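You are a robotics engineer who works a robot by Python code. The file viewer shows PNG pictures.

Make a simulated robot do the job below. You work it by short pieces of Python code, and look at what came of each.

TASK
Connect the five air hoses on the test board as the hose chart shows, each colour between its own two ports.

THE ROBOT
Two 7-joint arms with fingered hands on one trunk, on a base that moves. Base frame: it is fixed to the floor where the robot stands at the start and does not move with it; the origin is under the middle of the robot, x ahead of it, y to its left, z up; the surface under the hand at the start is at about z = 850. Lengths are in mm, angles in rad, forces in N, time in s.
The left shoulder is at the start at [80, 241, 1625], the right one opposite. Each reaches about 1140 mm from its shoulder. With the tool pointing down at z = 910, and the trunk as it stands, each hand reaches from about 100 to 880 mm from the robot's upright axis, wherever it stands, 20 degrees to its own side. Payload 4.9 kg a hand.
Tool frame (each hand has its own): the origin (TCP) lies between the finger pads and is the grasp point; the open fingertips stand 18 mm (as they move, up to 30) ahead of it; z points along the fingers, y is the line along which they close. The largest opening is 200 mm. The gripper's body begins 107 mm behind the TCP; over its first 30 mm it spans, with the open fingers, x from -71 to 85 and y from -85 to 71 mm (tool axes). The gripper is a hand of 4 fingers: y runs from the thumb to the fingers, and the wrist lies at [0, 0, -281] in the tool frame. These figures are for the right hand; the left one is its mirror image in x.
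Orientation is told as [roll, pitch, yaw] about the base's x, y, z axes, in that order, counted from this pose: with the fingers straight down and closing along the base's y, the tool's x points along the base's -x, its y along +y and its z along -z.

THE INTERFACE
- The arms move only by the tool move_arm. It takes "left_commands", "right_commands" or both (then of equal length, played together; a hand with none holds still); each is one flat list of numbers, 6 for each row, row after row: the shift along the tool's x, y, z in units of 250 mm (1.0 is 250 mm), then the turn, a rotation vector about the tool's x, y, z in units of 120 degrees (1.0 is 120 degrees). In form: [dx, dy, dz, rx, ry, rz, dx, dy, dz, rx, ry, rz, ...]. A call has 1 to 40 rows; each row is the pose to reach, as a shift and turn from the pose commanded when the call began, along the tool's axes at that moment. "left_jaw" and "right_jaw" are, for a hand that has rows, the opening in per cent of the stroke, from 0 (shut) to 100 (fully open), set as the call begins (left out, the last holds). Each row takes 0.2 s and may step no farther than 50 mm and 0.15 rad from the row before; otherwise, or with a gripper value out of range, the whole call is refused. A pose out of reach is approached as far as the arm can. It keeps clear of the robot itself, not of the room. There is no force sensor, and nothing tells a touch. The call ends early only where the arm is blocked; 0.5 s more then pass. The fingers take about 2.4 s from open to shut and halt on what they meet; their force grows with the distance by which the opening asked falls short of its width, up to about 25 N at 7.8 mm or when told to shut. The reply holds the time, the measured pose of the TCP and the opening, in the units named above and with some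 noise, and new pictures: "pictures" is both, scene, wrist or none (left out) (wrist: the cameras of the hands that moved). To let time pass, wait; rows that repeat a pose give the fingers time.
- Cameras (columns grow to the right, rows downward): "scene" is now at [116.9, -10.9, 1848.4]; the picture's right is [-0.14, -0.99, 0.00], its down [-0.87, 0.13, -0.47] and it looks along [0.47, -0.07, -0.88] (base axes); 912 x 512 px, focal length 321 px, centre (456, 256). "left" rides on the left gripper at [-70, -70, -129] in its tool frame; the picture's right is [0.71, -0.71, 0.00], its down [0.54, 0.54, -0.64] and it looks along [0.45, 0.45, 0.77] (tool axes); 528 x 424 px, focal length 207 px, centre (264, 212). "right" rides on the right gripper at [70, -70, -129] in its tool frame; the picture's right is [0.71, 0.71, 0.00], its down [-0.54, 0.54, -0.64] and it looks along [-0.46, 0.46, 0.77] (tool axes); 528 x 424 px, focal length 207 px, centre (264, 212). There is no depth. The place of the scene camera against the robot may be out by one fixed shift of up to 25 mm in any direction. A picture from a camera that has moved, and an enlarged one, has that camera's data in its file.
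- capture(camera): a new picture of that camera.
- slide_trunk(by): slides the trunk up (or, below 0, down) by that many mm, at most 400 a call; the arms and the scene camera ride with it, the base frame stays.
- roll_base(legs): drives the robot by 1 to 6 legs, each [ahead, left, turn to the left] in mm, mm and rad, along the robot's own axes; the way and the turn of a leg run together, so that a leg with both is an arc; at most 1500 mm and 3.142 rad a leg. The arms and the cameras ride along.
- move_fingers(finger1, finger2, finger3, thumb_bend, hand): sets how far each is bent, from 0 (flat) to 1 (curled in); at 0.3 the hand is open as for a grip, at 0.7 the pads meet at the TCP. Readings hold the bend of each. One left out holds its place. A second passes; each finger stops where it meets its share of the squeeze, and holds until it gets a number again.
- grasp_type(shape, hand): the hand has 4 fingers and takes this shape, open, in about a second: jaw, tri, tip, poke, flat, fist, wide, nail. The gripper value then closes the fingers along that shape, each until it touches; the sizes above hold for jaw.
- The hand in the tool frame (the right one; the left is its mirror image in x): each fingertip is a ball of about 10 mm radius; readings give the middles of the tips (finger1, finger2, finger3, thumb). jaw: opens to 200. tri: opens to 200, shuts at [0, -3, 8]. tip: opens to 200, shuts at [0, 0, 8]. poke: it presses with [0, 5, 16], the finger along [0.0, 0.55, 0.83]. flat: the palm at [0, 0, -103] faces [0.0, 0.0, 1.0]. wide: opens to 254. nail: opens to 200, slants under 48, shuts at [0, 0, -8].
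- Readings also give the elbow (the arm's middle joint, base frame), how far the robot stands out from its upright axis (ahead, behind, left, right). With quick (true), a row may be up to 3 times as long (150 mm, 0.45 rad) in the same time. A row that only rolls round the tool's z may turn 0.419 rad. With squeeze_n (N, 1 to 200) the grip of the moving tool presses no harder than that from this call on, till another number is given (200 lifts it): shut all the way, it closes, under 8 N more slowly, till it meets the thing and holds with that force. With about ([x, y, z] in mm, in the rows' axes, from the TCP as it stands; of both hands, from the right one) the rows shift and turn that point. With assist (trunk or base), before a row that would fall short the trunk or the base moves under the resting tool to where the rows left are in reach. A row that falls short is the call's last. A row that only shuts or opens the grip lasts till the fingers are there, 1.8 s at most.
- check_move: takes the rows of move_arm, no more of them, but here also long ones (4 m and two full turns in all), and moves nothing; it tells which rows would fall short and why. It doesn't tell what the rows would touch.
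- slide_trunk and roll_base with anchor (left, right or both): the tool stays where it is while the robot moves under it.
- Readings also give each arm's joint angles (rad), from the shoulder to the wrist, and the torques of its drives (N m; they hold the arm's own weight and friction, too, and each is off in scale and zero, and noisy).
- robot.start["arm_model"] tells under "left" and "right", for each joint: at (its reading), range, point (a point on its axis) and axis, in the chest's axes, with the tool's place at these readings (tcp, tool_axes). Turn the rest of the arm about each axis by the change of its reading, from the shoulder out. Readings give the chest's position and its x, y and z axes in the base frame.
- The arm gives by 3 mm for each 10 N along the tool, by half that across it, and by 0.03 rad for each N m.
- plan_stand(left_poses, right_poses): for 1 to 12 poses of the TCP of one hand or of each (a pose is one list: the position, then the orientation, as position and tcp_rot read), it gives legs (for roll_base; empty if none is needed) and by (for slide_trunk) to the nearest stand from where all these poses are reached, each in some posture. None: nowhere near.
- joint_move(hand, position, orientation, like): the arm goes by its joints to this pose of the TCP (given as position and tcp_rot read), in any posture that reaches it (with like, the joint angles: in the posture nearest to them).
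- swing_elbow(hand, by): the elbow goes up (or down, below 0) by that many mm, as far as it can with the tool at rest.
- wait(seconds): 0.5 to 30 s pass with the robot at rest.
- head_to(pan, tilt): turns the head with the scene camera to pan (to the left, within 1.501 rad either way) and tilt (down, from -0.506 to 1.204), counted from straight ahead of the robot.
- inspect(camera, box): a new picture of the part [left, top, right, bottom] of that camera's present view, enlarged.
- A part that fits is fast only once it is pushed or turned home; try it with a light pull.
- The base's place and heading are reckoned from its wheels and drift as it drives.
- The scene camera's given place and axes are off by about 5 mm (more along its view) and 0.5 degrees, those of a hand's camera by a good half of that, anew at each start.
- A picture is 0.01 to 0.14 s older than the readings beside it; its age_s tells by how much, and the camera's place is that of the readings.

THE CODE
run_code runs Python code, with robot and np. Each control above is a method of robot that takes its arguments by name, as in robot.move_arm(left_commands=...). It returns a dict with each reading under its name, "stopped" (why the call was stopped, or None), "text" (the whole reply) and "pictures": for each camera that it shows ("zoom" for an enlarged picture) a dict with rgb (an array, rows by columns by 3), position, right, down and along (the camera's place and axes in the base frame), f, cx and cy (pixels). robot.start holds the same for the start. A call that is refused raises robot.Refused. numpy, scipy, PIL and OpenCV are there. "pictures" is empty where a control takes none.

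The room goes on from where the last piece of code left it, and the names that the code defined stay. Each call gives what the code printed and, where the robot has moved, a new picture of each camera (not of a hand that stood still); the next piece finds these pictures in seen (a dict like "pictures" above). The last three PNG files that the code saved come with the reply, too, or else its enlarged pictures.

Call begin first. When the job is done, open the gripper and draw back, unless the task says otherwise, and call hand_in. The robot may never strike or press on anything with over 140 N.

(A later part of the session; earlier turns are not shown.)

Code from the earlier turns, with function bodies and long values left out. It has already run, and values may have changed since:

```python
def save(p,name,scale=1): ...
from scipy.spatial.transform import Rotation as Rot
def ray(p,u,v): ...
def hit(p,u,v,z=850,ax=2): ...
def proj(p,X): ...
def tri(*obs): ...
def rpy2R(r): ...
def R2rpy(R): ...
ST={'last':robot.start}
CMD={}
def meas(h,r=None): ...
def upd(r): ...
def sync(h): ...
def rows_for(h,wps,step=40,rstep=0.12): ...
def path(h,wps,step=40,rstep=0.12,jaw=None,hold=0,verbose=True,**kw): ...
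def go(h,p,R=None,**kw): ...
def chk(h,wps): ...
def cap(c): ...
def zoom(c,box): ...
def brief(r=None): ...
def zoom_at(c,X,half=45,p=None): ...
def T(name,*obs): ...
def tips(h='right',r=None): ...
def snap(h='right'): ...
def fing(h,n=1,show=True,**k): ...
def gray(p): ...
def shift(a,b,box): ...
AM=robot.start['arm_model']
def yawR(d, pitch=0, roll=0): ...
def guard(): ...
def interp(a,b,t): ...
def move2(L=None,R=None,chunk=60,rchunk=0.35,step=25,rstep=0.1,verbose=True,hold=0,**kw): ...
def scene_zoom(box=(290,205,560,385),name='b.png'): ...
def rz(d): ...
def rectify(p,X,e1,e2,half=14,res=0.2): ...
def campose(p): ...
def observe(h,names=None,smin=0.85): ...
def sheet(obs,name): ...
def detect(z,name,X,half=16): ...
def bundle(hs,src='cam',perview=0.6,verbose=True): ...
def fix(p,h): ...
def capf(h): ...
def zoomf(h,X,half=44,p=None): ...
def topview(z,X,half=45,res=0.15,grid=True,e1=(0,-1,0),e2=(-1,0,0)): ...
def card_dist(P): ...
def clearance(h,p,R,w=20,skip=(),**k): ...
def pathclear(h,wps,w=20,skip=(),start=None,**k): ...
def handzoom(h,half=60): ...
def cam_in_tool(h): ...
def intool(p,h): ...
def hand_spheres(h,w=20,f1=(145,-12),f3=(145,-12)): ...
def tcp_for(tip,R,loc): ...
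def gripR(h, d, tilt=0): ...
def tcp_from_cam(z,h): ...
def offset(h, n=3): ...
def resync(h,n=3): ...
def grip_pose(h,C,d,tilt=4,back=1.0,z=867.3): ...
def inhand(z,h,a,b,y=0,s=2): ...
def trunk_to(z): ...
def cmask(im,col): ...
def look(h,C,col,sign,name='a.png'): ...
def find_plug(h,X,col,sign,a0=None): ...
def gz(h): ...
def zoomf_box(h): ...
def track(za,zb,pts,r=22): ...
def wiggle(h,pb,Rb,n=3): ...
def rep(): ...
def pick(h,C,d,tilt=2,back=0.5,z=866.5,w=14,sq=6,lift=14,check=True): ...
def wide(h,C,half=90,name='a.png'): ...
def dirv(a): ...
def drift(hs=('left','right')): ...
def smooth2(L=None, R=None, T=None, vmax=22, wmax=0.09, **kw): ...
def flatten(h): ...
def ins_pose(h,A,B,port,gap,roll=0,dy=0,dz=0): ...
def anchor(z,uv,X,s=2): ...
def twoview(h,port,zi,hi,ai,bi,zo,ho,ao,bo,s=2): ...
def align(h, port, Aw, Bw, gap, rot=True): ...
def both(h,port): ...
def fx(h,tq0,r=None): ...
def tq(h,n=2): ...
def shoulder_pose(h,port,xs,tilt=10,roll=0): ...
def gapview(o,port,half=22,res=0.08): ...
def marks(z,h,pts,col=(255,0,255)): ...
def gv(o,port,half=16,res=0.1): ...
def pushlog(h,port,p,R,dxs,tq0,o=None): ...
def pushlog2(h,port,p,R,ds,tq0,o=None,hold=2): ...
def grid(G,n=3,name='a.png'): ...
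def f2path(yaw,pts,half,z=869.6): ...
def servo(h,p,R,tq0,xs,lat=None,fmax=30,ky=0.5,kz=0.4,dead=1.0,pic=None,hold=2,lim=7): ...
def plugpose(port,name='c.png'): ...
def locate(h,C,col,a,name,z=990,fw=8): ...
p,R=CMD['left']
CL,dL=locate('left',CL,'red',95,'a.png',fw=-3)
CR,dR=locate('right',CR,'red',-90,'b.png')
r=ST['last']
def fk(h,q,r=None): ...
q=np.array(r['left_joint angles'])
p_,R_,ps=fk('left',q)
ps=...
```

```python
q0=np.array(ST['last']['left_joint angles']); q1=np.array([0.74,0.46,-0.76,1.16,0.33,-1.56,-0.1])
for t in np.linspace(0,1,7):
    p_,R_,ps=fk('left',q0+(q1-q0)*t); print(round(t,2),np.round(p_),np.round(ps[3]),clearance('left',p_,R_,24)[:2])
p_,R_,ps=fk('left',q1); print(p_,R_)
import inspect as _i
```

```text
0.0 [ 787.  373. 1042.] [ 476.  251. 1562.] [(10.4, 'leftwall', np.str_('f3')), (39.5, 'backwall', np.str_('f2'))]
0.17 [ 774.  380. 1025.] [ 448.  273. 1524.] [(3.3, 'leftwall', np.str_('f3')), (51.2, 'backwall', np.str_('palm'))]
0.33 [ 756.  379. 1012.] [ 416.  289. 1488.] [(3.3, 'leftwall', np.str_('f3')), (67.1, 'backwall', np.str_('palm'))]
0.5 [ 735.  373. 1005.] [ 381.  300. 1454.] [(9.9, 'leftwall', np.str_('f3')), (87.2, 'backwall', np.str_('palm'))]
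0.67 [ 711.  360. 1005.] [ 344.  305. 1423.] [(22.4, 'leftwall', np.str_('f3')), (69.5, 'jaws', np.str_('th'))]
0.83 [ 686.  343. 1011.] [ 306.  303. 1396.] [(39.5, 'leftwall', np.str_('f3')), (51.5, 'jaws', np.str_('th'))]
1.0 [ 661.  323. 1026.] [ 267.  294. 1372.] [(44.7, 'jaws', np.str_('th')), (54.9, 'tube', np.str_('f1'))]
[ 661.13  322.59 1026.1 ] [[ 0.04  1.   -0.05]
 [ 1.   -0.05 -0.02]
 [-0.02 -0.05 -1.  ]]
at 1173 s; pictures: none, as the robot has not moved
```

```python
from scipy.optimize import least_squares
def ik(h,p,R,like,w=0.02):
    like=np.array(like,float)
    def f(q):
        p_,R_,_=fk(h,q); return np.r_[(p_-p)/100,Rot.from_matrix(R_@R.T).as_rotvec()*3,(q-like)*w]
    return least_squares(f,like).x
tp=np.array([720,270,1090.]); tR=yawR(-90)
q1=ik('left',tp,tR,[0.7,0.45,-0.76,1.1,0.33,-1.56,-0.1]); print(q1)
ok=True
for t in np.linspace(0,1,7):
    p_,R_,ps=fk('left',q0+(q1-q0)*t); c=clearance('left',p_,R_,24)[:2]; print(round(t,2),np.round(p_),np.round(ps[3]),c); ok&=c[0][0]>7
if ok:
    r=upd(robot.joint_move(hand='left',position=[float(x) for x in tp],orientation=[0,0,-np.pi/2],like=[float(x) for x in q1])); print(r['stopped'])
    r=upd(robot.wait(seconds=0.5)); sync('left'); sync('right'); print(r['left_position'],r['left_joint angles'],r['left_joint torques']); brief()
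```

```text
[ 0.61  0.53 -0.73  1.21  0.34 -1.62  0.07]
0.0 [ 787.  373. 1042.] [ 476.  251. 1562.] [(10.4, 'leftwall', np.str_('f3')), (39.5, 'backwall', np.str_('f2'))]
0.17 [ 789.  363. 1036.] [ 453.  266. 1528.] [(19.5, 'leftwall', np.str_('f3')), (37.7, 'backwall', np.str_('f2'))]
0.33 [ 784.  350. 1035.] [ 428.  277. 1496.] [(32.9, 'leftwall', np.str_('f3')), (41.7, 'backwall', np.str_('palm'))]
0.5 [ 775.  333. 1040.] [ 400.  285. 1466.] [(49.8, 'leftwall', np.str_('f3')), (51.1, 'backwall', np.str_('palm'))]
0.67 [ 761.  313. 1050.] [ 370.  289. 1438.] [(65.6, 'backwall', np.str_('f2')), (69.4, 'leftwall', np.str_('f3'))]
0.83 [ 742.  292. 1067.] [ 338.  289. 1413.] [(84.5, 'backwall', np.str_('f2')), (90.7, 'leftwall', np.str_('f3'))]
1.0 [ 720.  270. 1090.] [ 306.  285. 1390.] [(107.7, 'backwall', np.str_('f2')), (112.5, 'leftwall', np.str_('f3'))]
None
[718.9, 269.4, 1090.7] [0.625, 0.524, -0.744, 1.236, 0.347, -1.634, 0.07] [-1.34, 28.43, 6.82, 9.47, -0.12, -0.21, 0.17]
left_elbow [299.0, 284.9, 1388.4]; right_elbow [427.1, -474.5, 1520.2]; stands out [831.0, 300.0, 506.0, 485.0]; robot x, y, heading [1.8, -81.2, 0.001]; chest position [9.1, -78.4, 1759.6];
at 1177 s; pictures: scene, left
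```

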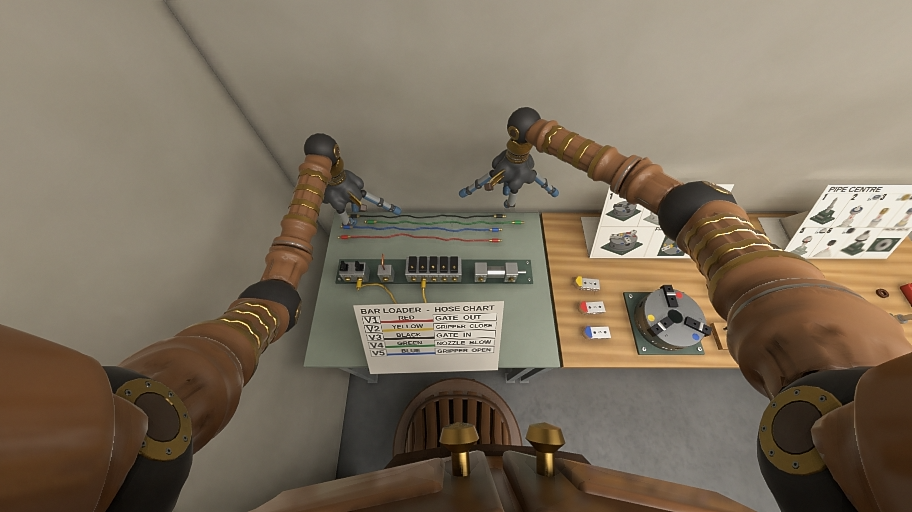

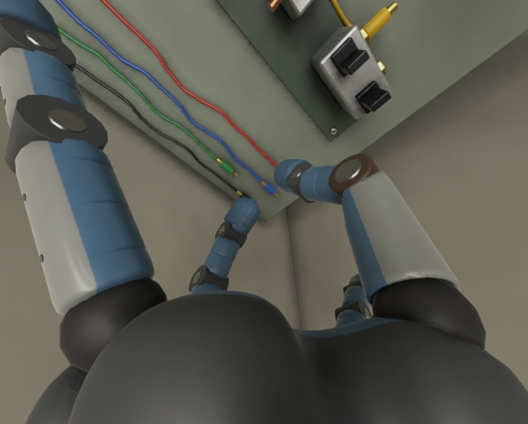

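```python
def reach(h,p,R,cz=None):
    sh=fk(h,ST['last'][h+'_joint angles'])[2][1].copy()
    if cz is not None: sh[2]+=cz-ST['last']['chest position'][2]
    return float(np.linalg.norm(np.array(p,float)+R@[0,0,-281]-sh))
_move2,_smooth2,_path=move2,smooth2,path
def _pre(h,T_):
    if T_ is not None:
        d=reach(h,T_[0],CMD[h][1] if T_[1] is None else T_[1])
        if d>846: raise RuntimeError('%s reach %.0f'%(h,d))
def _post(h,lim=14):
    e=np.linalg.norm(meas(h)[0]-CMD[h][0])
    if e>lim: print(ST['last']['text']); raise RuntimeError('%s off by %.1f'%(h,e))
def move2(L=None,R=None,**k):
    _pre('left',L); _pre('right',R); r=_move2(L,R,**k)
    if L is not None: _post('left')
    if R is not None: _post('right')
    return r
def smooth2(L=None,R=None,**k):
    _pre('left',L); _pre('right',R); r=_smooth2(L,R,**k)
    if L is not None: _post('left')
    if R is not None: _post('right')
    return r
def path(h,wps,**k):
    for w in wps: _pre(h,w)
    r=_path(h,wps,**k); _post(h,24); return r
for cz in (1665,1605,1560,1500): print(cz,[round(reach('left',(x,378,866),yawR(-90),cz)) for x in (755,811,835)],[round(reach('right',(x,-245,866),yawR(-90),cz)) for x in (755,803,835)])
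trunk_to(1590)
move2(L=((750,370,1000),yawR(-87)),R=((750,-230,1000),yawR(-90)))
CL,dL=locate('left',(760,379),'red',95,'a.png',fw=-3)
```

```text
1665 [877, 920, 940] [853, 892, 918]
1605 [843, 888, 908] [818, 858, 885]
1560 [819, 866, 886] [794, 835, 863]
1500 [791, 839, 860] [764, 807, 836]
left_elbow [321.9, 312.7, 1244.3]; right_elbow [445.6, -511.7, 1418.7]; stands out [831.0, 300.0, 506.0, 525.0]; robot x, y, heading [1.8, -81.2, 0.001]; chest position [8.5, -78.6, 1590.4]; 
left at [ 750.9  369.7 1000.1] err [ 0.9 -0.3  0.1] rerr [ 0. -4.  3.] elbow [330.4, 333.4, 1256.7] q [ 0.68  0.66 -0.68  1.2   0.4  -1.72  0.01]
right at [ 750.4 -229.4  999.3] err [ 0.4  0.6 -0.7] rerr [2. 0. 1.] elbow [425.3, -485.7, 1355.2] q [ 0.56  1.01 -1.54  1.3   1.03 -1.45  0.76]
left red centre [765.62 378.88 857.5 ] dir 92.5 score 0.97
at 1187 s; pictures: scene, right, left, a.png
```

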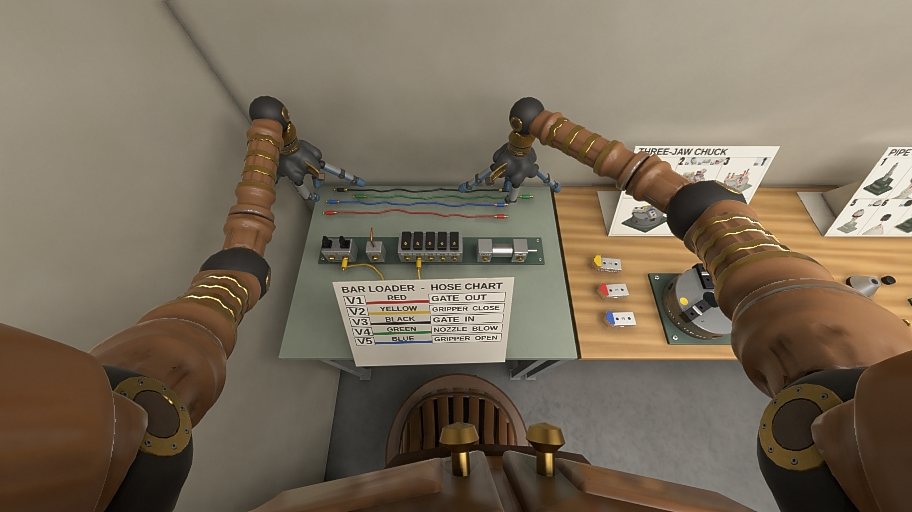

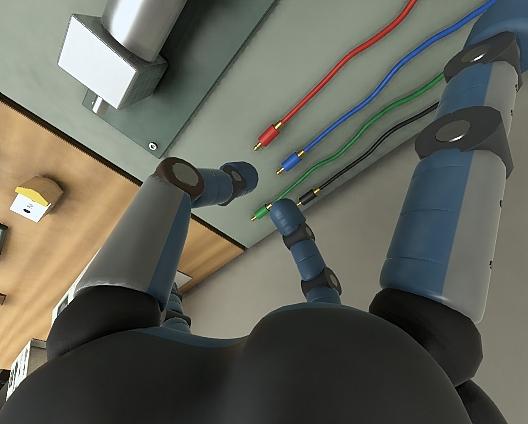

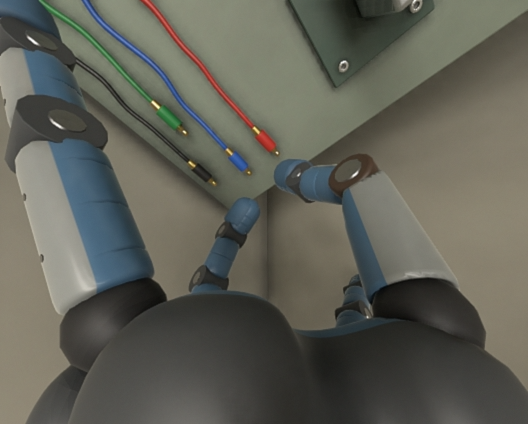

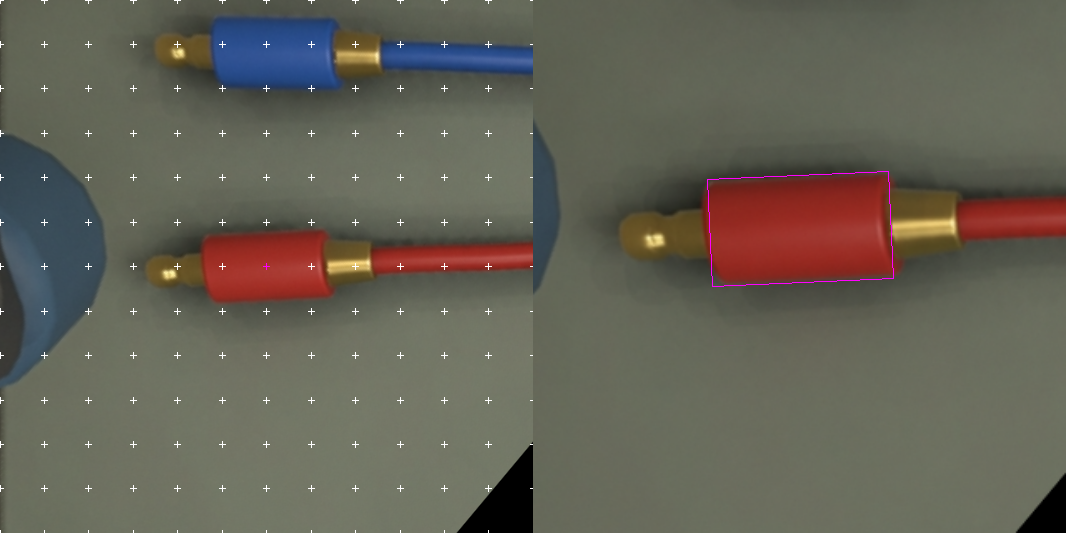

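```python
pL,RL=pick('left',CL,dL,tilt=2,back=2,w=12); zl=gz('left')
CR,dR=locate('right',CR,'red',-90,'c.png')
pR,RR=pick('right',CR,dR,tilt=2,back=2,w=12); zr=gz('right')
save(zl,'a.png',2); save(zr,'b.png',2)
```

```text
[(-0.5, 'table', np.str_('f2')), (6.5, 'leftwall', np.str_('f3')), (48.6, 'plate', np.str_('th')), (61.9, 'backwall', np.str_('f2'))]
left at [766.4 376.  870.3] err [ 0.68 -0.6   3.8 ] rerr [ 4.  2. -2.] elbow [370.6, 304.6, 1280.1] q [ 0.54  0.73 -0.66  0.73  0.39 -1.35 -0.06]
tip 13.0 [0.18, 0.69, 0.18, 0.67] [[-128.2, -0.3, 0.7], [1.0, 13.6, 6.7], [127.6, 0.2, 0.9], [-0.3, -15.7, 7.8]]
tip 12.9 [0.23, 0.69, 0.24, 0.67] [[-120.3, 0.4, 4.7], [-0.2, 14.4, 7.2], [119.3, -0.1, 6.0], [-0.3, -15.7, 7.8]]
right red centre [ 754.88 -224.62  857.5 ] dir -90.0 score 0.98
[(-0.5, 'table', np.str_('f2')), (40.5, 'plate', np.str_('th')), (57.5, 'barrel', np.str_('th')), (58.4, 'cylI', np.str_('th'))]
right at [ 755.8 -221.4  868.9] err [0.92 0.95 2.4 ] rerr [-3.  3.  1.] elbow [423.9, -409.1, 1320.5] q [ 0.37  0.92 -1.55  0.92  0.98 -1.23  0.66]
tip 13.3 [0.17, 0.69, 0.24, 0.67] [[129.1, 0.0, 0.2], [-0.7, 13.4, 7.3], [-119.3, -0.1, 5.5], [-0.5, -15.1, 6.9]]
tip 12.4 [0.22, 0.69, 0.26, 0.67] [[121.5, -0.1, 5.2], [-0.7, 13.4, 7.3], [-116.1, 0.1, 5.6], [-0.5, -15.1, 6.9]]
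at 1209 s; pictures: scene, right, left, c.png, a.png, b.png
```

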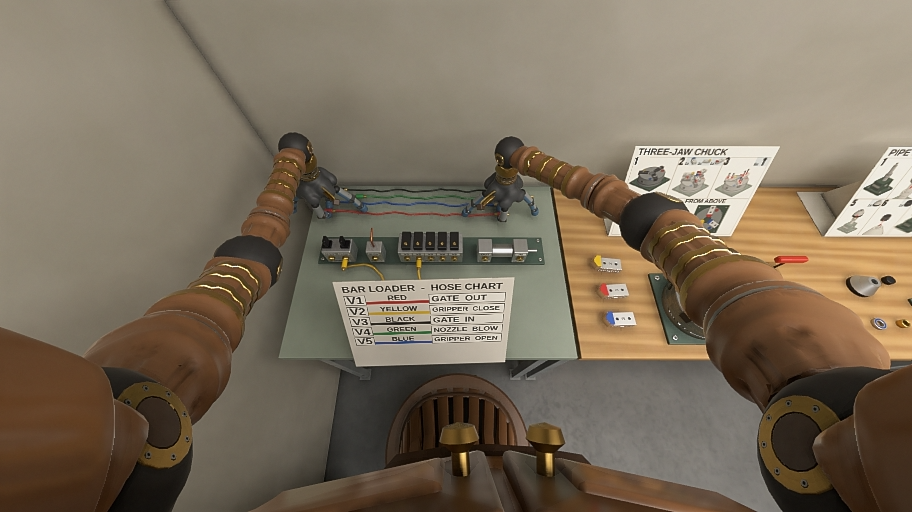

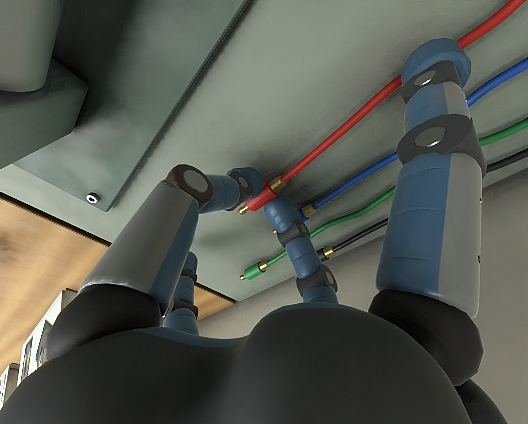

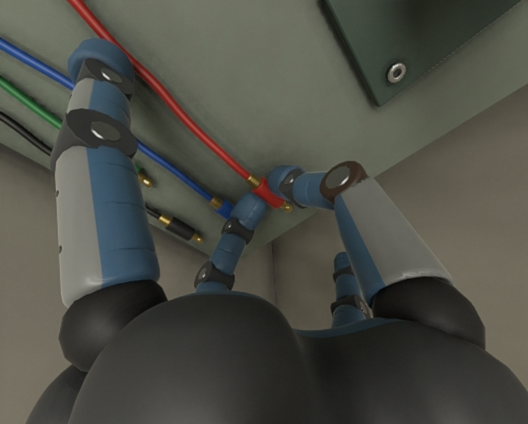

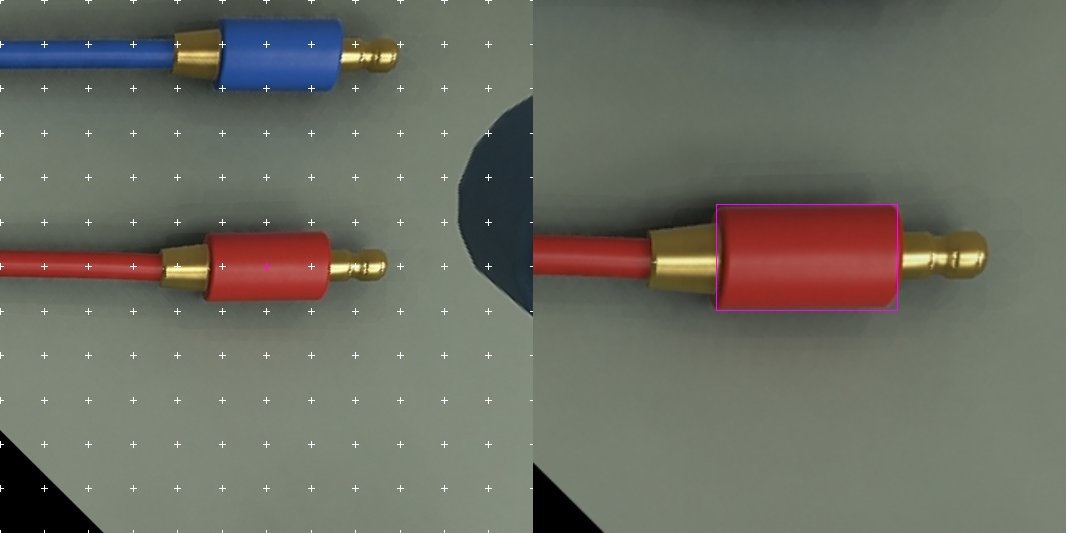

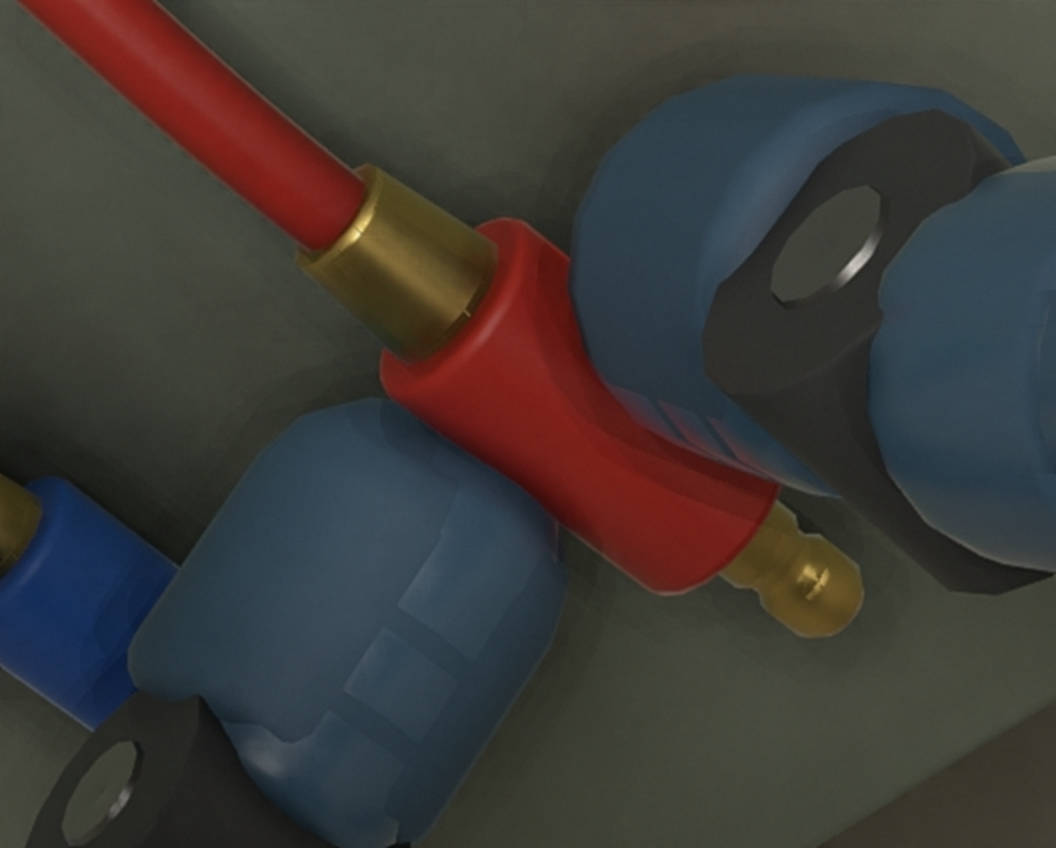

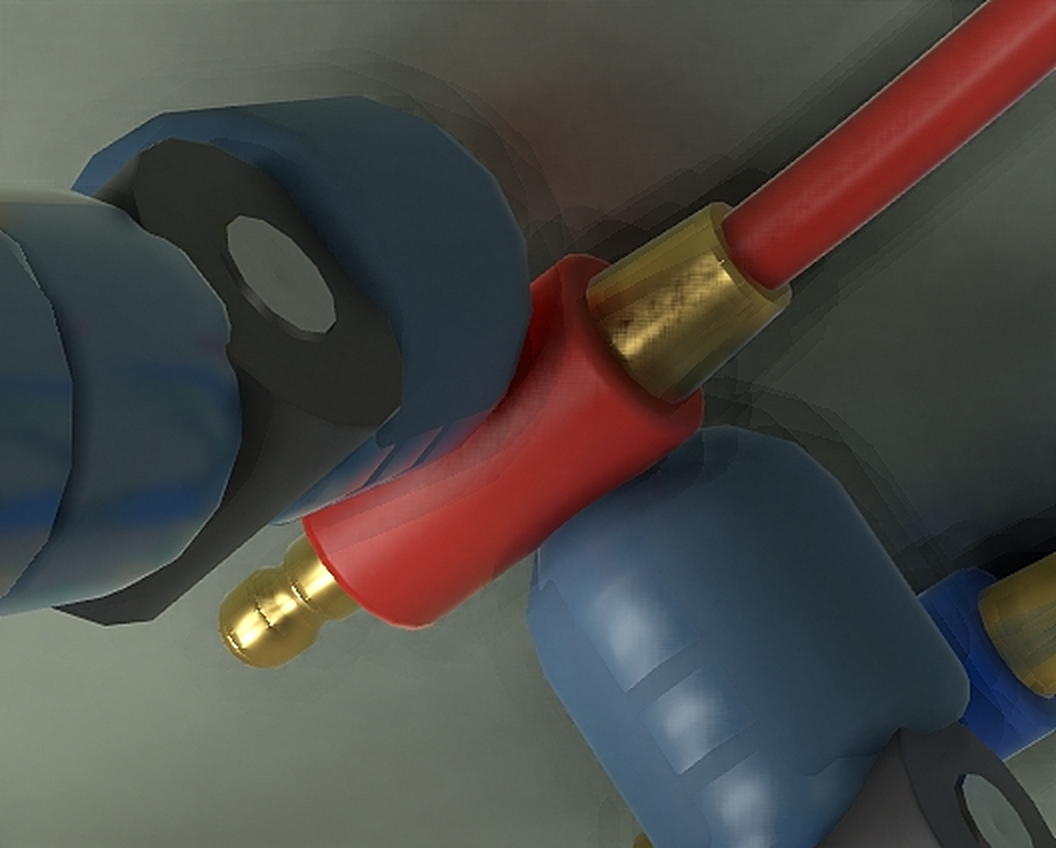

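```python
HOLD=dict(w=14,f1=(115,6),f3=(115,6))
def transit_check(WL,WR):
    print('L',pathclear('left',WL,**HOLD)); print('R',pathclear('right',WR,**HOLD))
smooth2(L=((745,352,945),yawR(-90)),R=((745,-208,945),yawR(-90)),vmax=15); tips('left'); tips('right')
r=upd(robot.slide_trunk(by=170)); upd(robot.wait(seconds=0.5)); sync('left'); sync('right'); print(CMD['left'][0],CMD['right'][0]); tips('left'); tips('right')
WL=[((640,345,1115),yawR(-90)),((555,340,1115),yawR(-90)),((548,230,1075),yawR(-135)),((535,87,1000),yawR(-180))]
WR=[((640,-212,1115),yawR(-90)),((555,-215,1115),yawR(-90)),((548,-190,1075),yawR(-45)),((535,-157,1000),yawR(0))]
transit_check(WL,WR); brief()
```

```text
tip 12.9 [0.23, 0.69, 0.24, 0.67] [[-120.3, 0.4, 4.7], [-0.2, 14.4, 7.2], [119.3, -0.1, 6.0], [-0.3, -15.7, 7.8]]
tip 12.4 [0.22, 0.69, 0.26, 0.67] [[121.5, -0.1, 5.2], [-0.7, 13.4, 7.3], [-116.1, 0.1, 5.6], [-0.5, -15.1, 6.9]]
[ 743.4  352.1 1114.6] [ 745.4 -206.3 1114. ]
tip 12.9 [0.23, 0.69, 0.24, 0.67] [[-120.3, 0.4, 4.7], [-0.2, 14.4, 7.2], [119.3, -0.1, 6.0], [-0.3, -15.7, 7.8]]
tip 12.4 [0.22, 0.69, 0.26, 0.67] [[121.5, -0.1, 5.2], [-0.7, 13.4, 7.3], [-116.1, 0.1, 5.6], [-0.5, -15.1, 6.9]]
L [(24.9, 'card', np.str_('f1')), (35.5, 'tube', np.str_('f3')), (37.6, 'coil', np.str_('f3')), (56.9, 'man', np.str_('f3'))]
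R [(18.0, 'card', np.str_('f1')), (61.7, 'cylO', np.str_('f3')), (74.4, 'barrel', np.str_('f3')), (76.4, 'coil', np.str_('f2'))]
left_elbow [323.5, 322.1, 1414.8]; right_elbow [427.1, -456.3, 1506.2]; stands out [816.0, 300.0, 562.0, 465.0]; robot x, y, heading [1.8, -81.2, 0.001]; chest position [9.3, -77.5, 1756.1];
at 1215 s; pictures: scene, right, left
```

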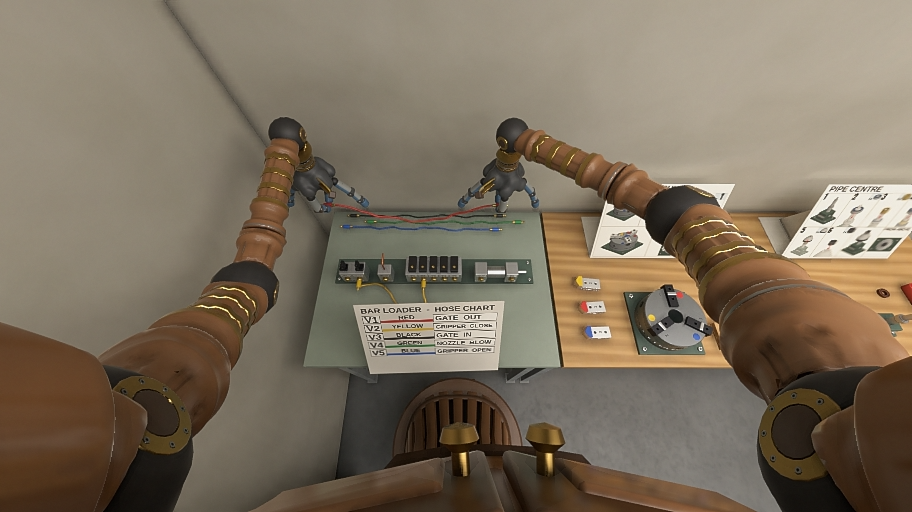

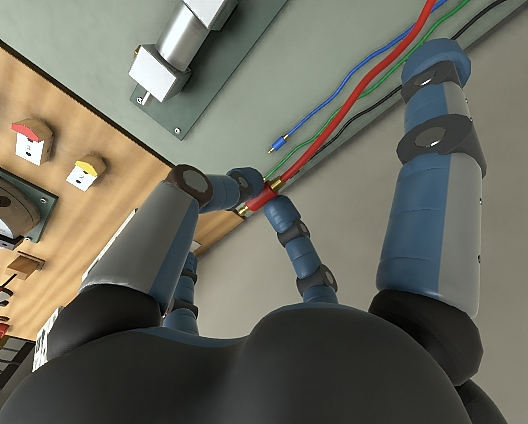

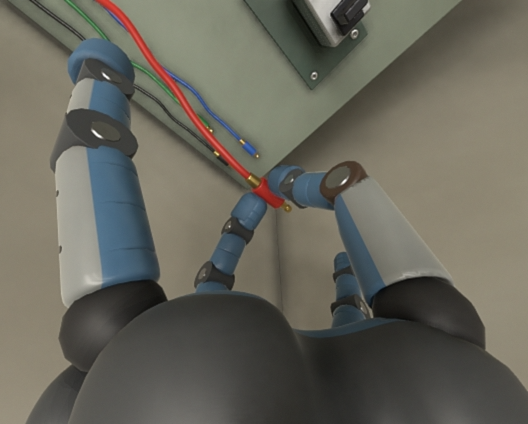

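```python
s=cap('scene'); print('sag',hit(s,420,222,745,0))
def st(): 
    r=ST['last']; print('L',r['left_position'],r['left_gripper_width'],'elb',r['left_elbow'],np.round(r['left_joint angles'],2),'| R',r['right_position'],r['right_gripper_width'],np.round(r['right_joint angles'],2))
for i in (0,1): smooth2(L=WL[i],R=WR[i],vmax=20); st()
```

```text
sag [745.    50.22 997.69]
L [641.1, 345.0, 1114.9] 12.4 elb [222.9, 291.9, 1355.4] [ 0.88  0.38 -0.76  1.5   0.27 -1.77 -0.1 ] | R [639.2, -213.8, 1114.7] 12.4 [ 0.73  0.9  -1.72  1.57  0.89 -1.44  0.93]
L [555.6, 337.4, 1115.6] 12.4 elb [157.2, 234.5, 1321.3] [ 1.03  0.16 -0.75  1.74  0.12 -1.85 -0.25] | R [554.0, -217.4, 1114.7] 12.4 [ 0.91  0.85 -1.87  1.8   0.8  -1.5   1.03]
at 1219 s; pictures: scene, right, left
```

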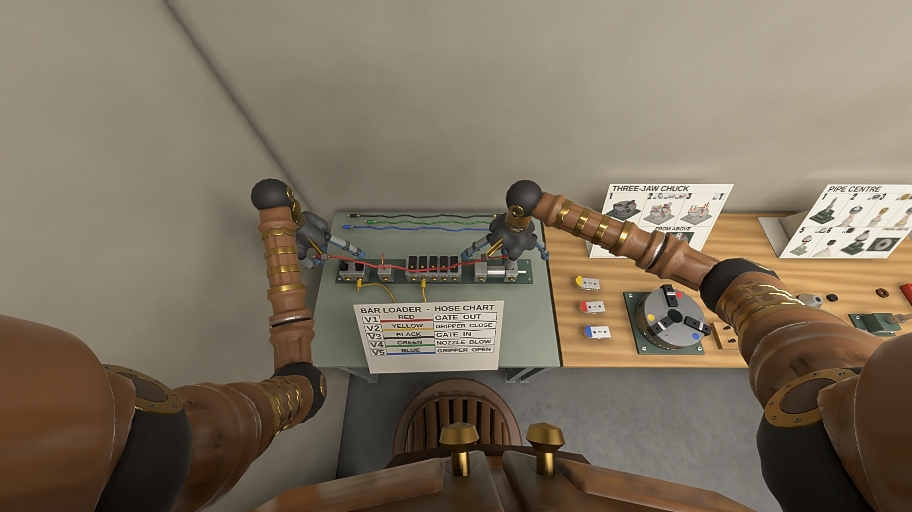

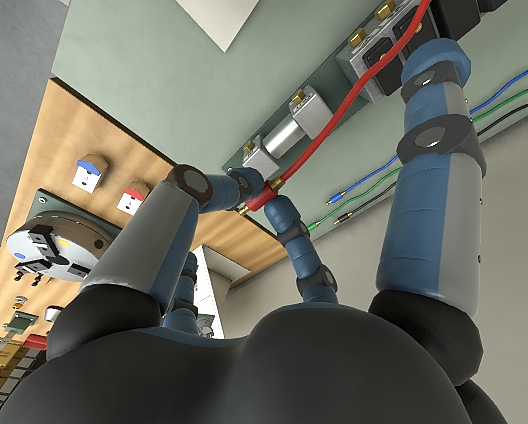

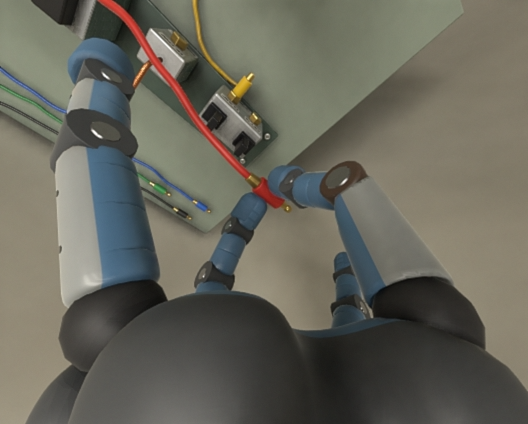

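```python
WL=[((528,260,1100),yawR(-130)),((528,160,1060),yawR(-160)),((530,87,1000),yawR(-180))]
WR=[((530,-205,1100),yawR(-50)),((530,-175,1060),yawR(-20)),((530,-157,1000),yawR(0))]
transit_check(WL,WR)
```

```text
L [(9.8, 'card', np.str_('f1')), (36.4, 'coil', np.str_('f3')), (48.5, 'tube', np.str_('f3')), (56.5, 'man', np.str_('f3'))]
R [(11.7, 'card', np.str_('f1')), (60.0, 'cylO', np.str_('f3')), (72.7, 'barrel', np.str_('f3')), (79.0, 'coil', np.str_('f2'))]
at 1219 s; pictures: none, as the robot has not moved
```

```python
WL=[((534,260,1095),yawR(-130)),((537,160,1050),yawR(-160)),((532,87,1000),yawR(-180))]
WR=[((537,-205,1095),yawR(-50)),((537,-175,1050),yawR(-20)),((532,-157,1000),yawR(0))]
transit_check(WL,WR)
for i in range(3): smooth2(L=WL[i],R=WR[i],vmax=18,wmax=0.08); st()
upd(robot.wait(seconds=0.5)); zl=gz('left'); zr=gz('right'); save(zl,'a.png',2); save(zr,'b.png',2)
```

```text
L [(20.5, 'card', np.str_('f1')), (36.8, 'coil', np.str_('f3')), (43.6, 'tube', np.str_('f3')), (56.6, 'man', np.str_('f3'))]
R [(17.4, 'card', np.str_('f1')), (60.7, 'cylO', np.str_('f3')), (73.4, 'barrel', np.str_('f3')), (77.9, 'coil', np.str_('f2'))]
L [534.5, 258.2, 1095.2] 12.4 elb [128.3, 184.2, 1313.7] [ 1.02  0.03 -0.83  1.8   0.03 -1.83 -0.88] | R [536.0, -205.6, 1094.2] 12.3 [ 0.83  0.98 -2.01  1.79  0.87 -1.34  0.48]
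L [538.0, 157.8, 1050.4] 12.4 elb [119.9, 161.9, 1310.6] [ 0.9  -0.01 -0.9   1.73 -0.   -1.72 -1.22] | R [535.9, -176.1, 1051.0] 12.3 [ 0.68  1.02 -2.09  1.68  0.91 -1.2   0.05]
L [532.9, 85.3, 999.7] 12.4 elb [120.0, 155.3, 1314.5] [ 0.8  -0.   -0.96  1.6   0.   -1.59 -1.4 ] | R [531.9, -157.6, 999.9] 12.3 [ 0.57  1.   -2.15  1.55  0.92 -1.07 -0.26]
at 1228 s; pictures: scene, right, left, a.png, b.png
```

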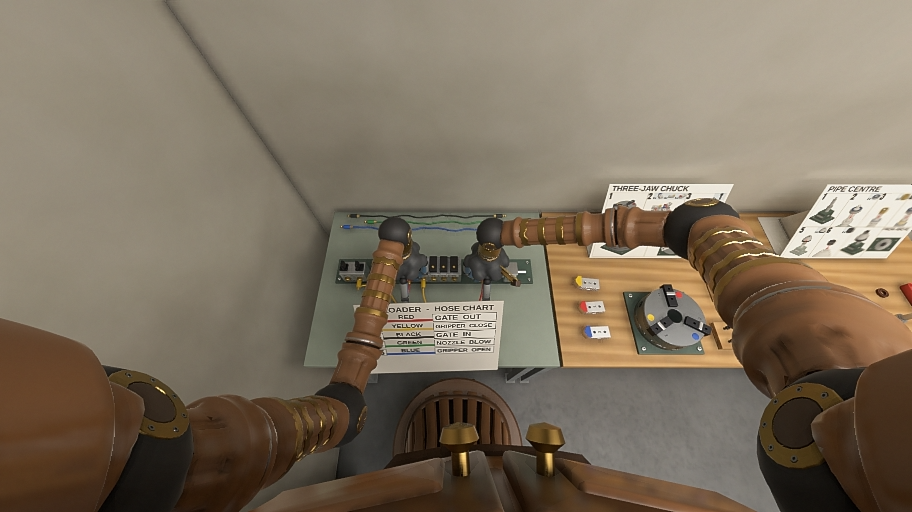

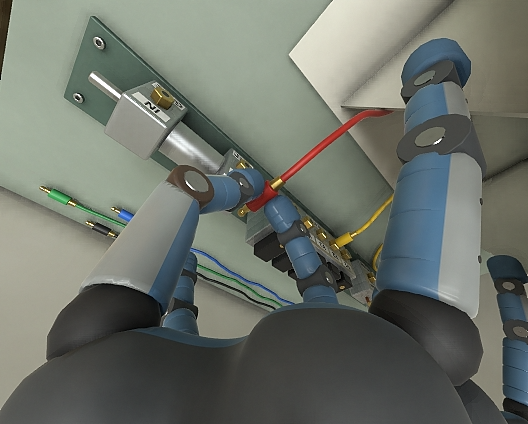

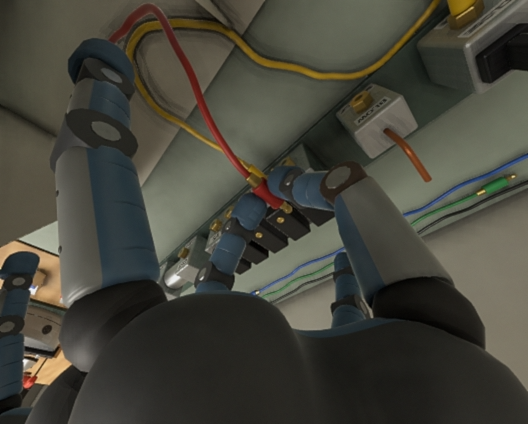

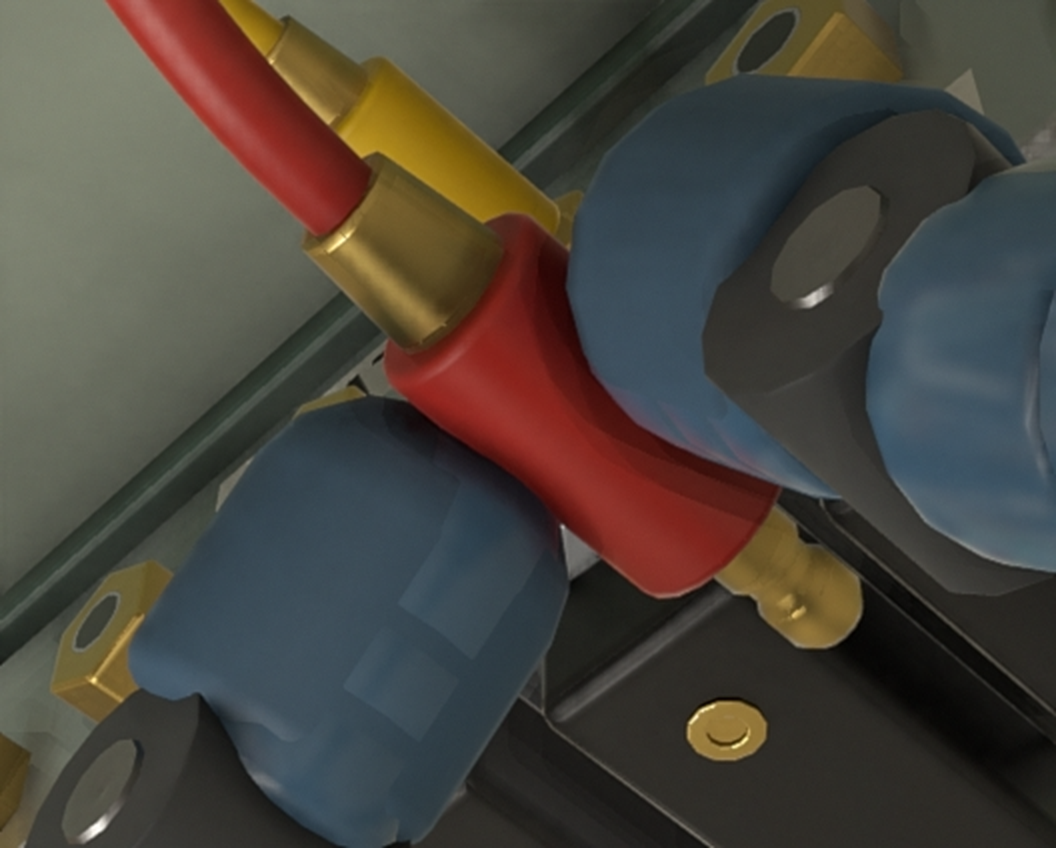

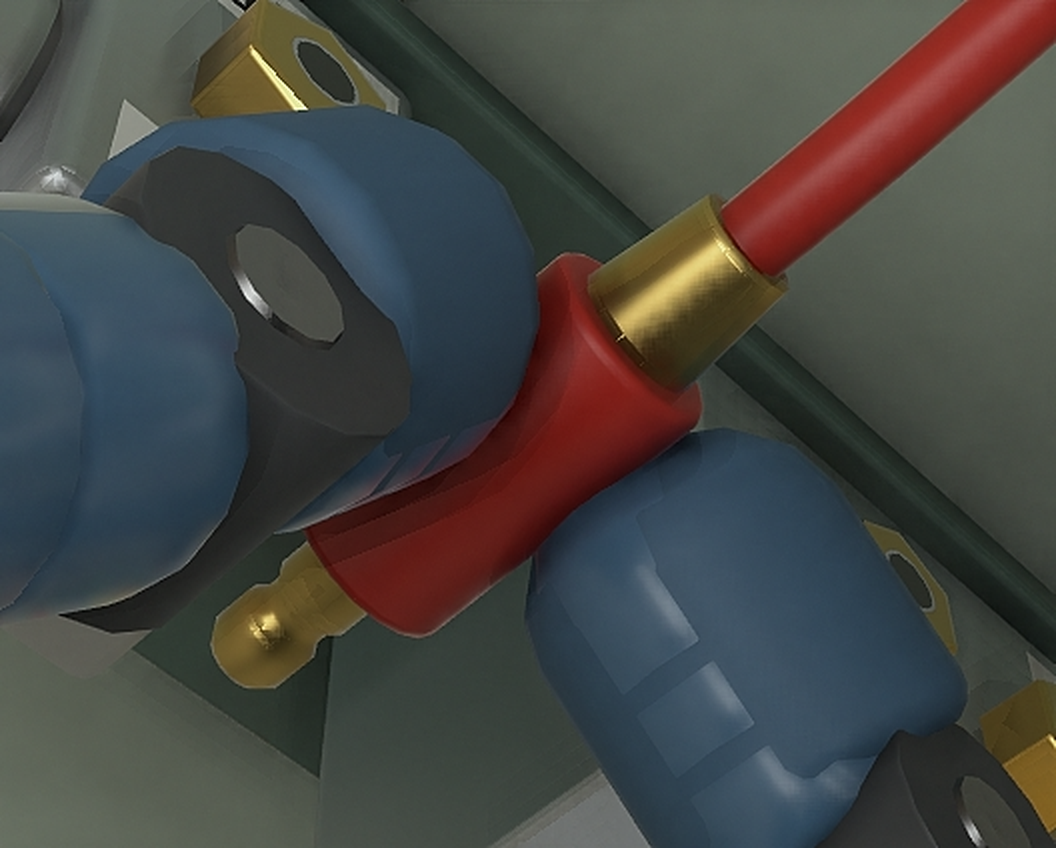

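```python
AL,BL=inhand(zl,'left',(812,597),(338,205)); AR,BR=inhand(zr,'right',(262,636),(750,238))
for roll in (0,-8,-14):
    p,R=ins_pose('left',AL,BL,'V1',4.0,roll=roll); print(roll,p,pathclear('left',[(p,R),(p+[14,0,0],R)],10,f1=(115,6),start=(p+[0,0,90],R)),clearance('left',p+[14,0,0],R,20)[:2])
p,R=ins_pose('right',AR,BR,'OUT',4.0); print(p,pathclear('right',[(p,R),(p+[14,0,0],R)],10,f1=(115,6),start=(p+[0,0,90],R)))
```

```text
left A [27.31  0.   12.68] B [-21.05   0.    11.76] len 48.4 nipple-up deg -1.1
right A [-28.34   0.    11.4 ] B [20.56  0.   11.46] len 48.9 nipple-up deg 0.1
0 [527.11  86.9  908.16] [(-2.3, 'plugV2', np.str_('f2')), (1.2, 'coil', np.str_('f3')), (10.0, 'man', np.str_('f3')), (10.8, 'hexV1', np.str_('f2'))] [(-6.3, 'plugV2', np.str_('f2')), (10.2, 'hexV2', np.str_('f2'))]
-8 [527.11  88.6  908.04] [(0.6, 'coil', np.str_('f3')), (0.6, 'plugV2', np.str_('f2')), (9.7, 'man', np.str_('f3')), (10.7, 'hexV1', np.str_('f2'))] [(-2.4, 'plugV2', np.str_('f2')), (9.8, 'coil', np.str_('f3'))]
-14 [527.11  89.85 907.8 ] [(-0.4, 'coil', np.str_('f3')), (3.0, 'plugV2', np.str_('f2')), (9.3, 'man', np.str_('f3')), (10.5, 'hexV1', np.str_('f2'))] [(0.0, 'plugV2', np.str_('f2')), (8.8, 'coil', np.str_('f3'))]
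[ 526.32 -157.09  907.43] [(11.8, 'hexOUT', np.str_('f2')), (14.7, 'card', np.str_('f1')), (22.9, 'cylO', np.str_('f3')), (26.6, 'barrel', np.str_('th'))]
at 1228 s; pictures: none, as the robot has not moved
```

```python
def flatten(h,goal=142):
    for i in range(6):
        fing(h,2 if i==0 else 1,show=False,finger3=0.0)
        if abs(ST['last'][h+'_fingertips'][2][0])>goal or (i>=2 and abs(ST['last'][h+'_fingertips'][2][0])>138): break
    tips(h)
def mv(h,p,R,**k): return move2(**{'L' if h=='left' else 'R':(p,R)},**k)
def approach(h,port,A,B,roll=0,gap=3.0,sq=20,up=85):
    p,R=ins_pose(h,A,B,port,gap,roll=roll)
    print(pathclear(h,[(p+[0,0,up],R)],**HOLD),pathclear(h,[(p,R),(p+[14,0,0],R)],10,f1=(115,6),start=(p+[0,0,up],R)))
    smooth2(**{'L' if h=='left' else 'R':(p+[0,0,up],R)},vmax=12,wmax=0.06); resync(h,2)
    go(h,p+[0,0,up],R,jaw=0,hold=2,squeeze_n=sq,verbose=False); flatten(h)
    mv(h,p+[-1,0,15],R,step=18,verbose=False,chunk=80); mv(h,p,R,step=5,hold=2); upd(robot.wait(seconds=0.5))
    zi,zo=both(h,port); save(zi,'a.png',2); save(zo,'b.png',2); tips(h); return zi,zo
zi,zo=approach('left','V1',AL,BL,roll=-18)
```

```text
[(22.4, 'card', np.str_('f1')), (31.1, 'coil', np.str_('f3')), (51.4, 'man', np.str_('f3')), (64.2, 'tube', np.str_('th'))] [(-0.2, 'coil', np.str_('f3')), (4.7, 'plugV2', np.str_('f2')), (7.5, 'card', np.str_('f1')), (9.5, 'hexV1', np.str_('f2'))]
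fingers 101.1 [0.26, 0.69, 0.11, 0.67] [[-115.3, 0.3, 5.7], [0.0, 14.2, 7.1], [137.5, 0.1, -9.2], [0.7, -13.7, 6.9]]
left at [527.6  91.6 907.1] err [-0.51  0.94 -0.47] rerr [-4. -2.  3.] elbow [130.8, 166.9, 1311.6] q [ 0.86  0.02 -0.83  1.32  0.34 -1.33 -1.67]
fingers 101.1 [0.26, 0.69, 0.11, 0.67] [[-115.3, 0.3, 5.7], [0.0, 14.2, 7.1], [137.5, 0.1, -9.2], [0.7, -13.7, 6.9]]
at 1242 s; pictures: scene, left, a.png, b.png
```

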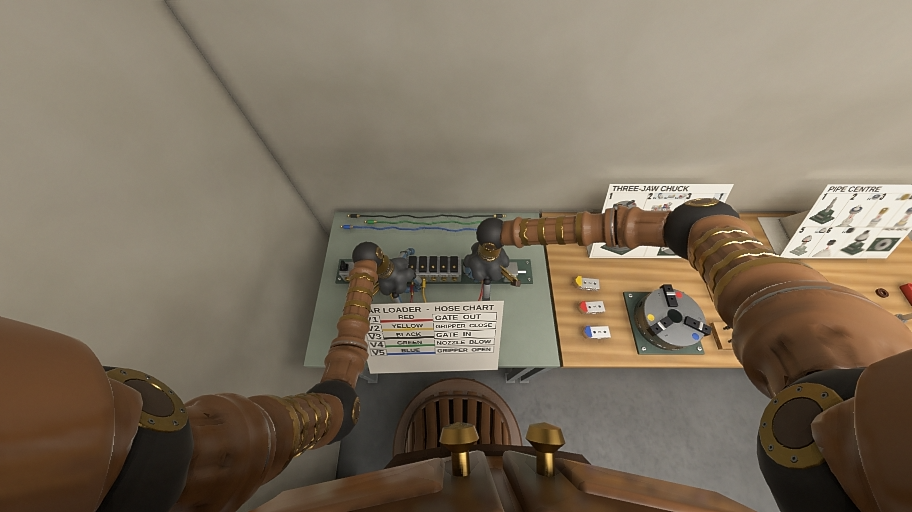

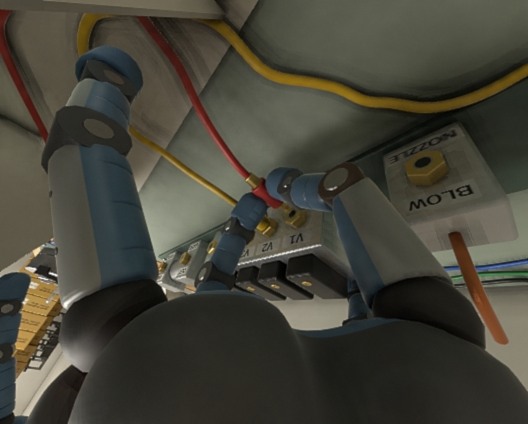

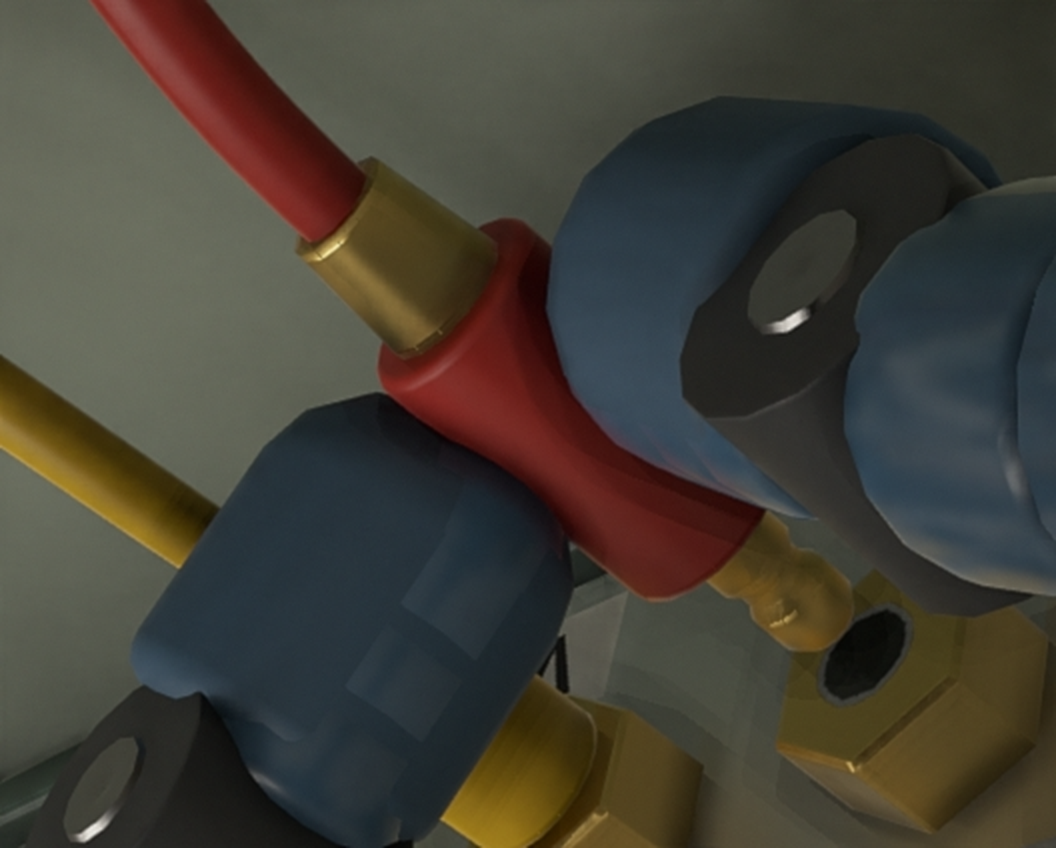

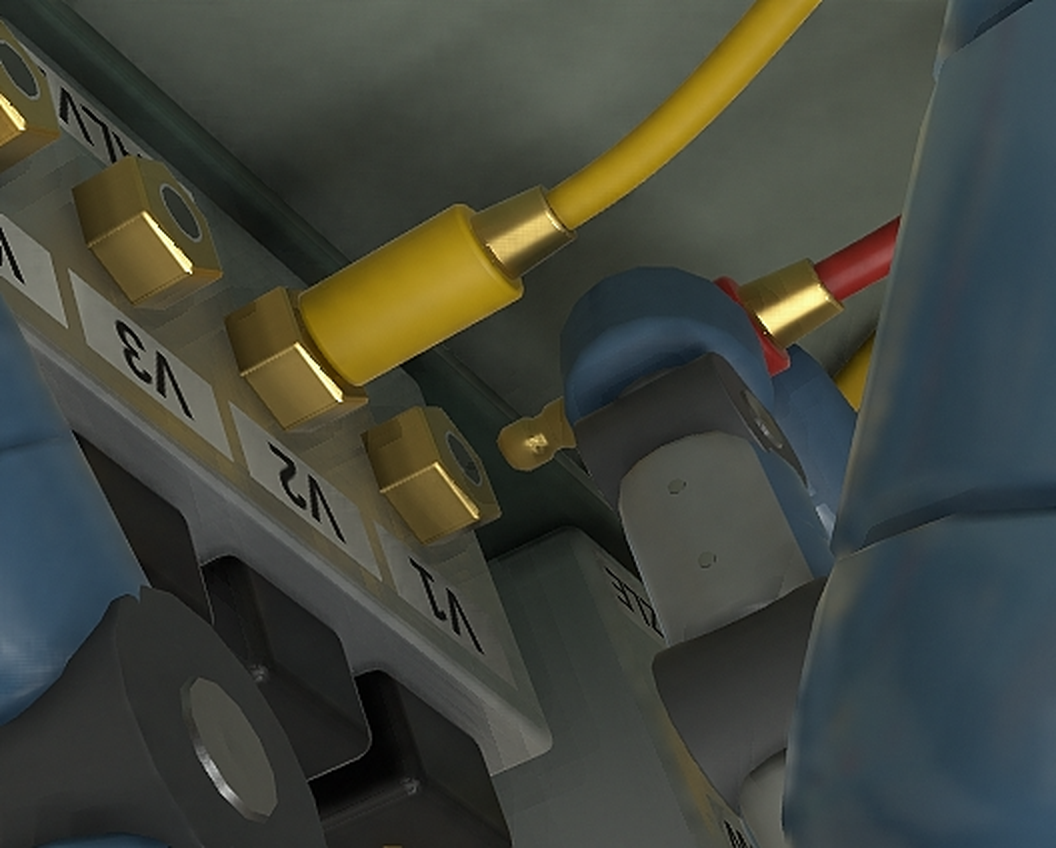

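```python
Aw,Bw=twoview('left','V1',zi,(865,655),(802,602),(335,207),zo,(463,461),(526,444),(826,284))
pa,Ra=align('left','V1',Aw,Bw,1.5); print(pa-CMD['left'][0],np.degrees(Rot.from_matrix(Ra@CMD['left'][1].T).as_rotvec()))
print(pathclear('left',[(pa,Ra),(pa+[12,0,0],Ra)],10,f1=(115,6)))
```

```text
A-port [-8.99  1.43  1.3 ] [0.2, 0.2] B-port [-55.92   0.83  -0.07] [0.0, 0.0] len 47.0 yaw/pitch deg [0.73 1.67]
in tool A [25.69 -0.05 10.9 ] B [-21.26   0.02  11.27]
[ 4.33 -1.11 -0.58] [ 0.    1.67 -0.73]
[(-0.2, 'coil', np.str_('f3')), (3.5, 'plugV2', np.str_('f2')), (7.5, 'card', np.str_('f1')), (7.7, 'hexV1', np.str_('th'))]
at 1242 s; pictures: none, as the robot has not moved
```

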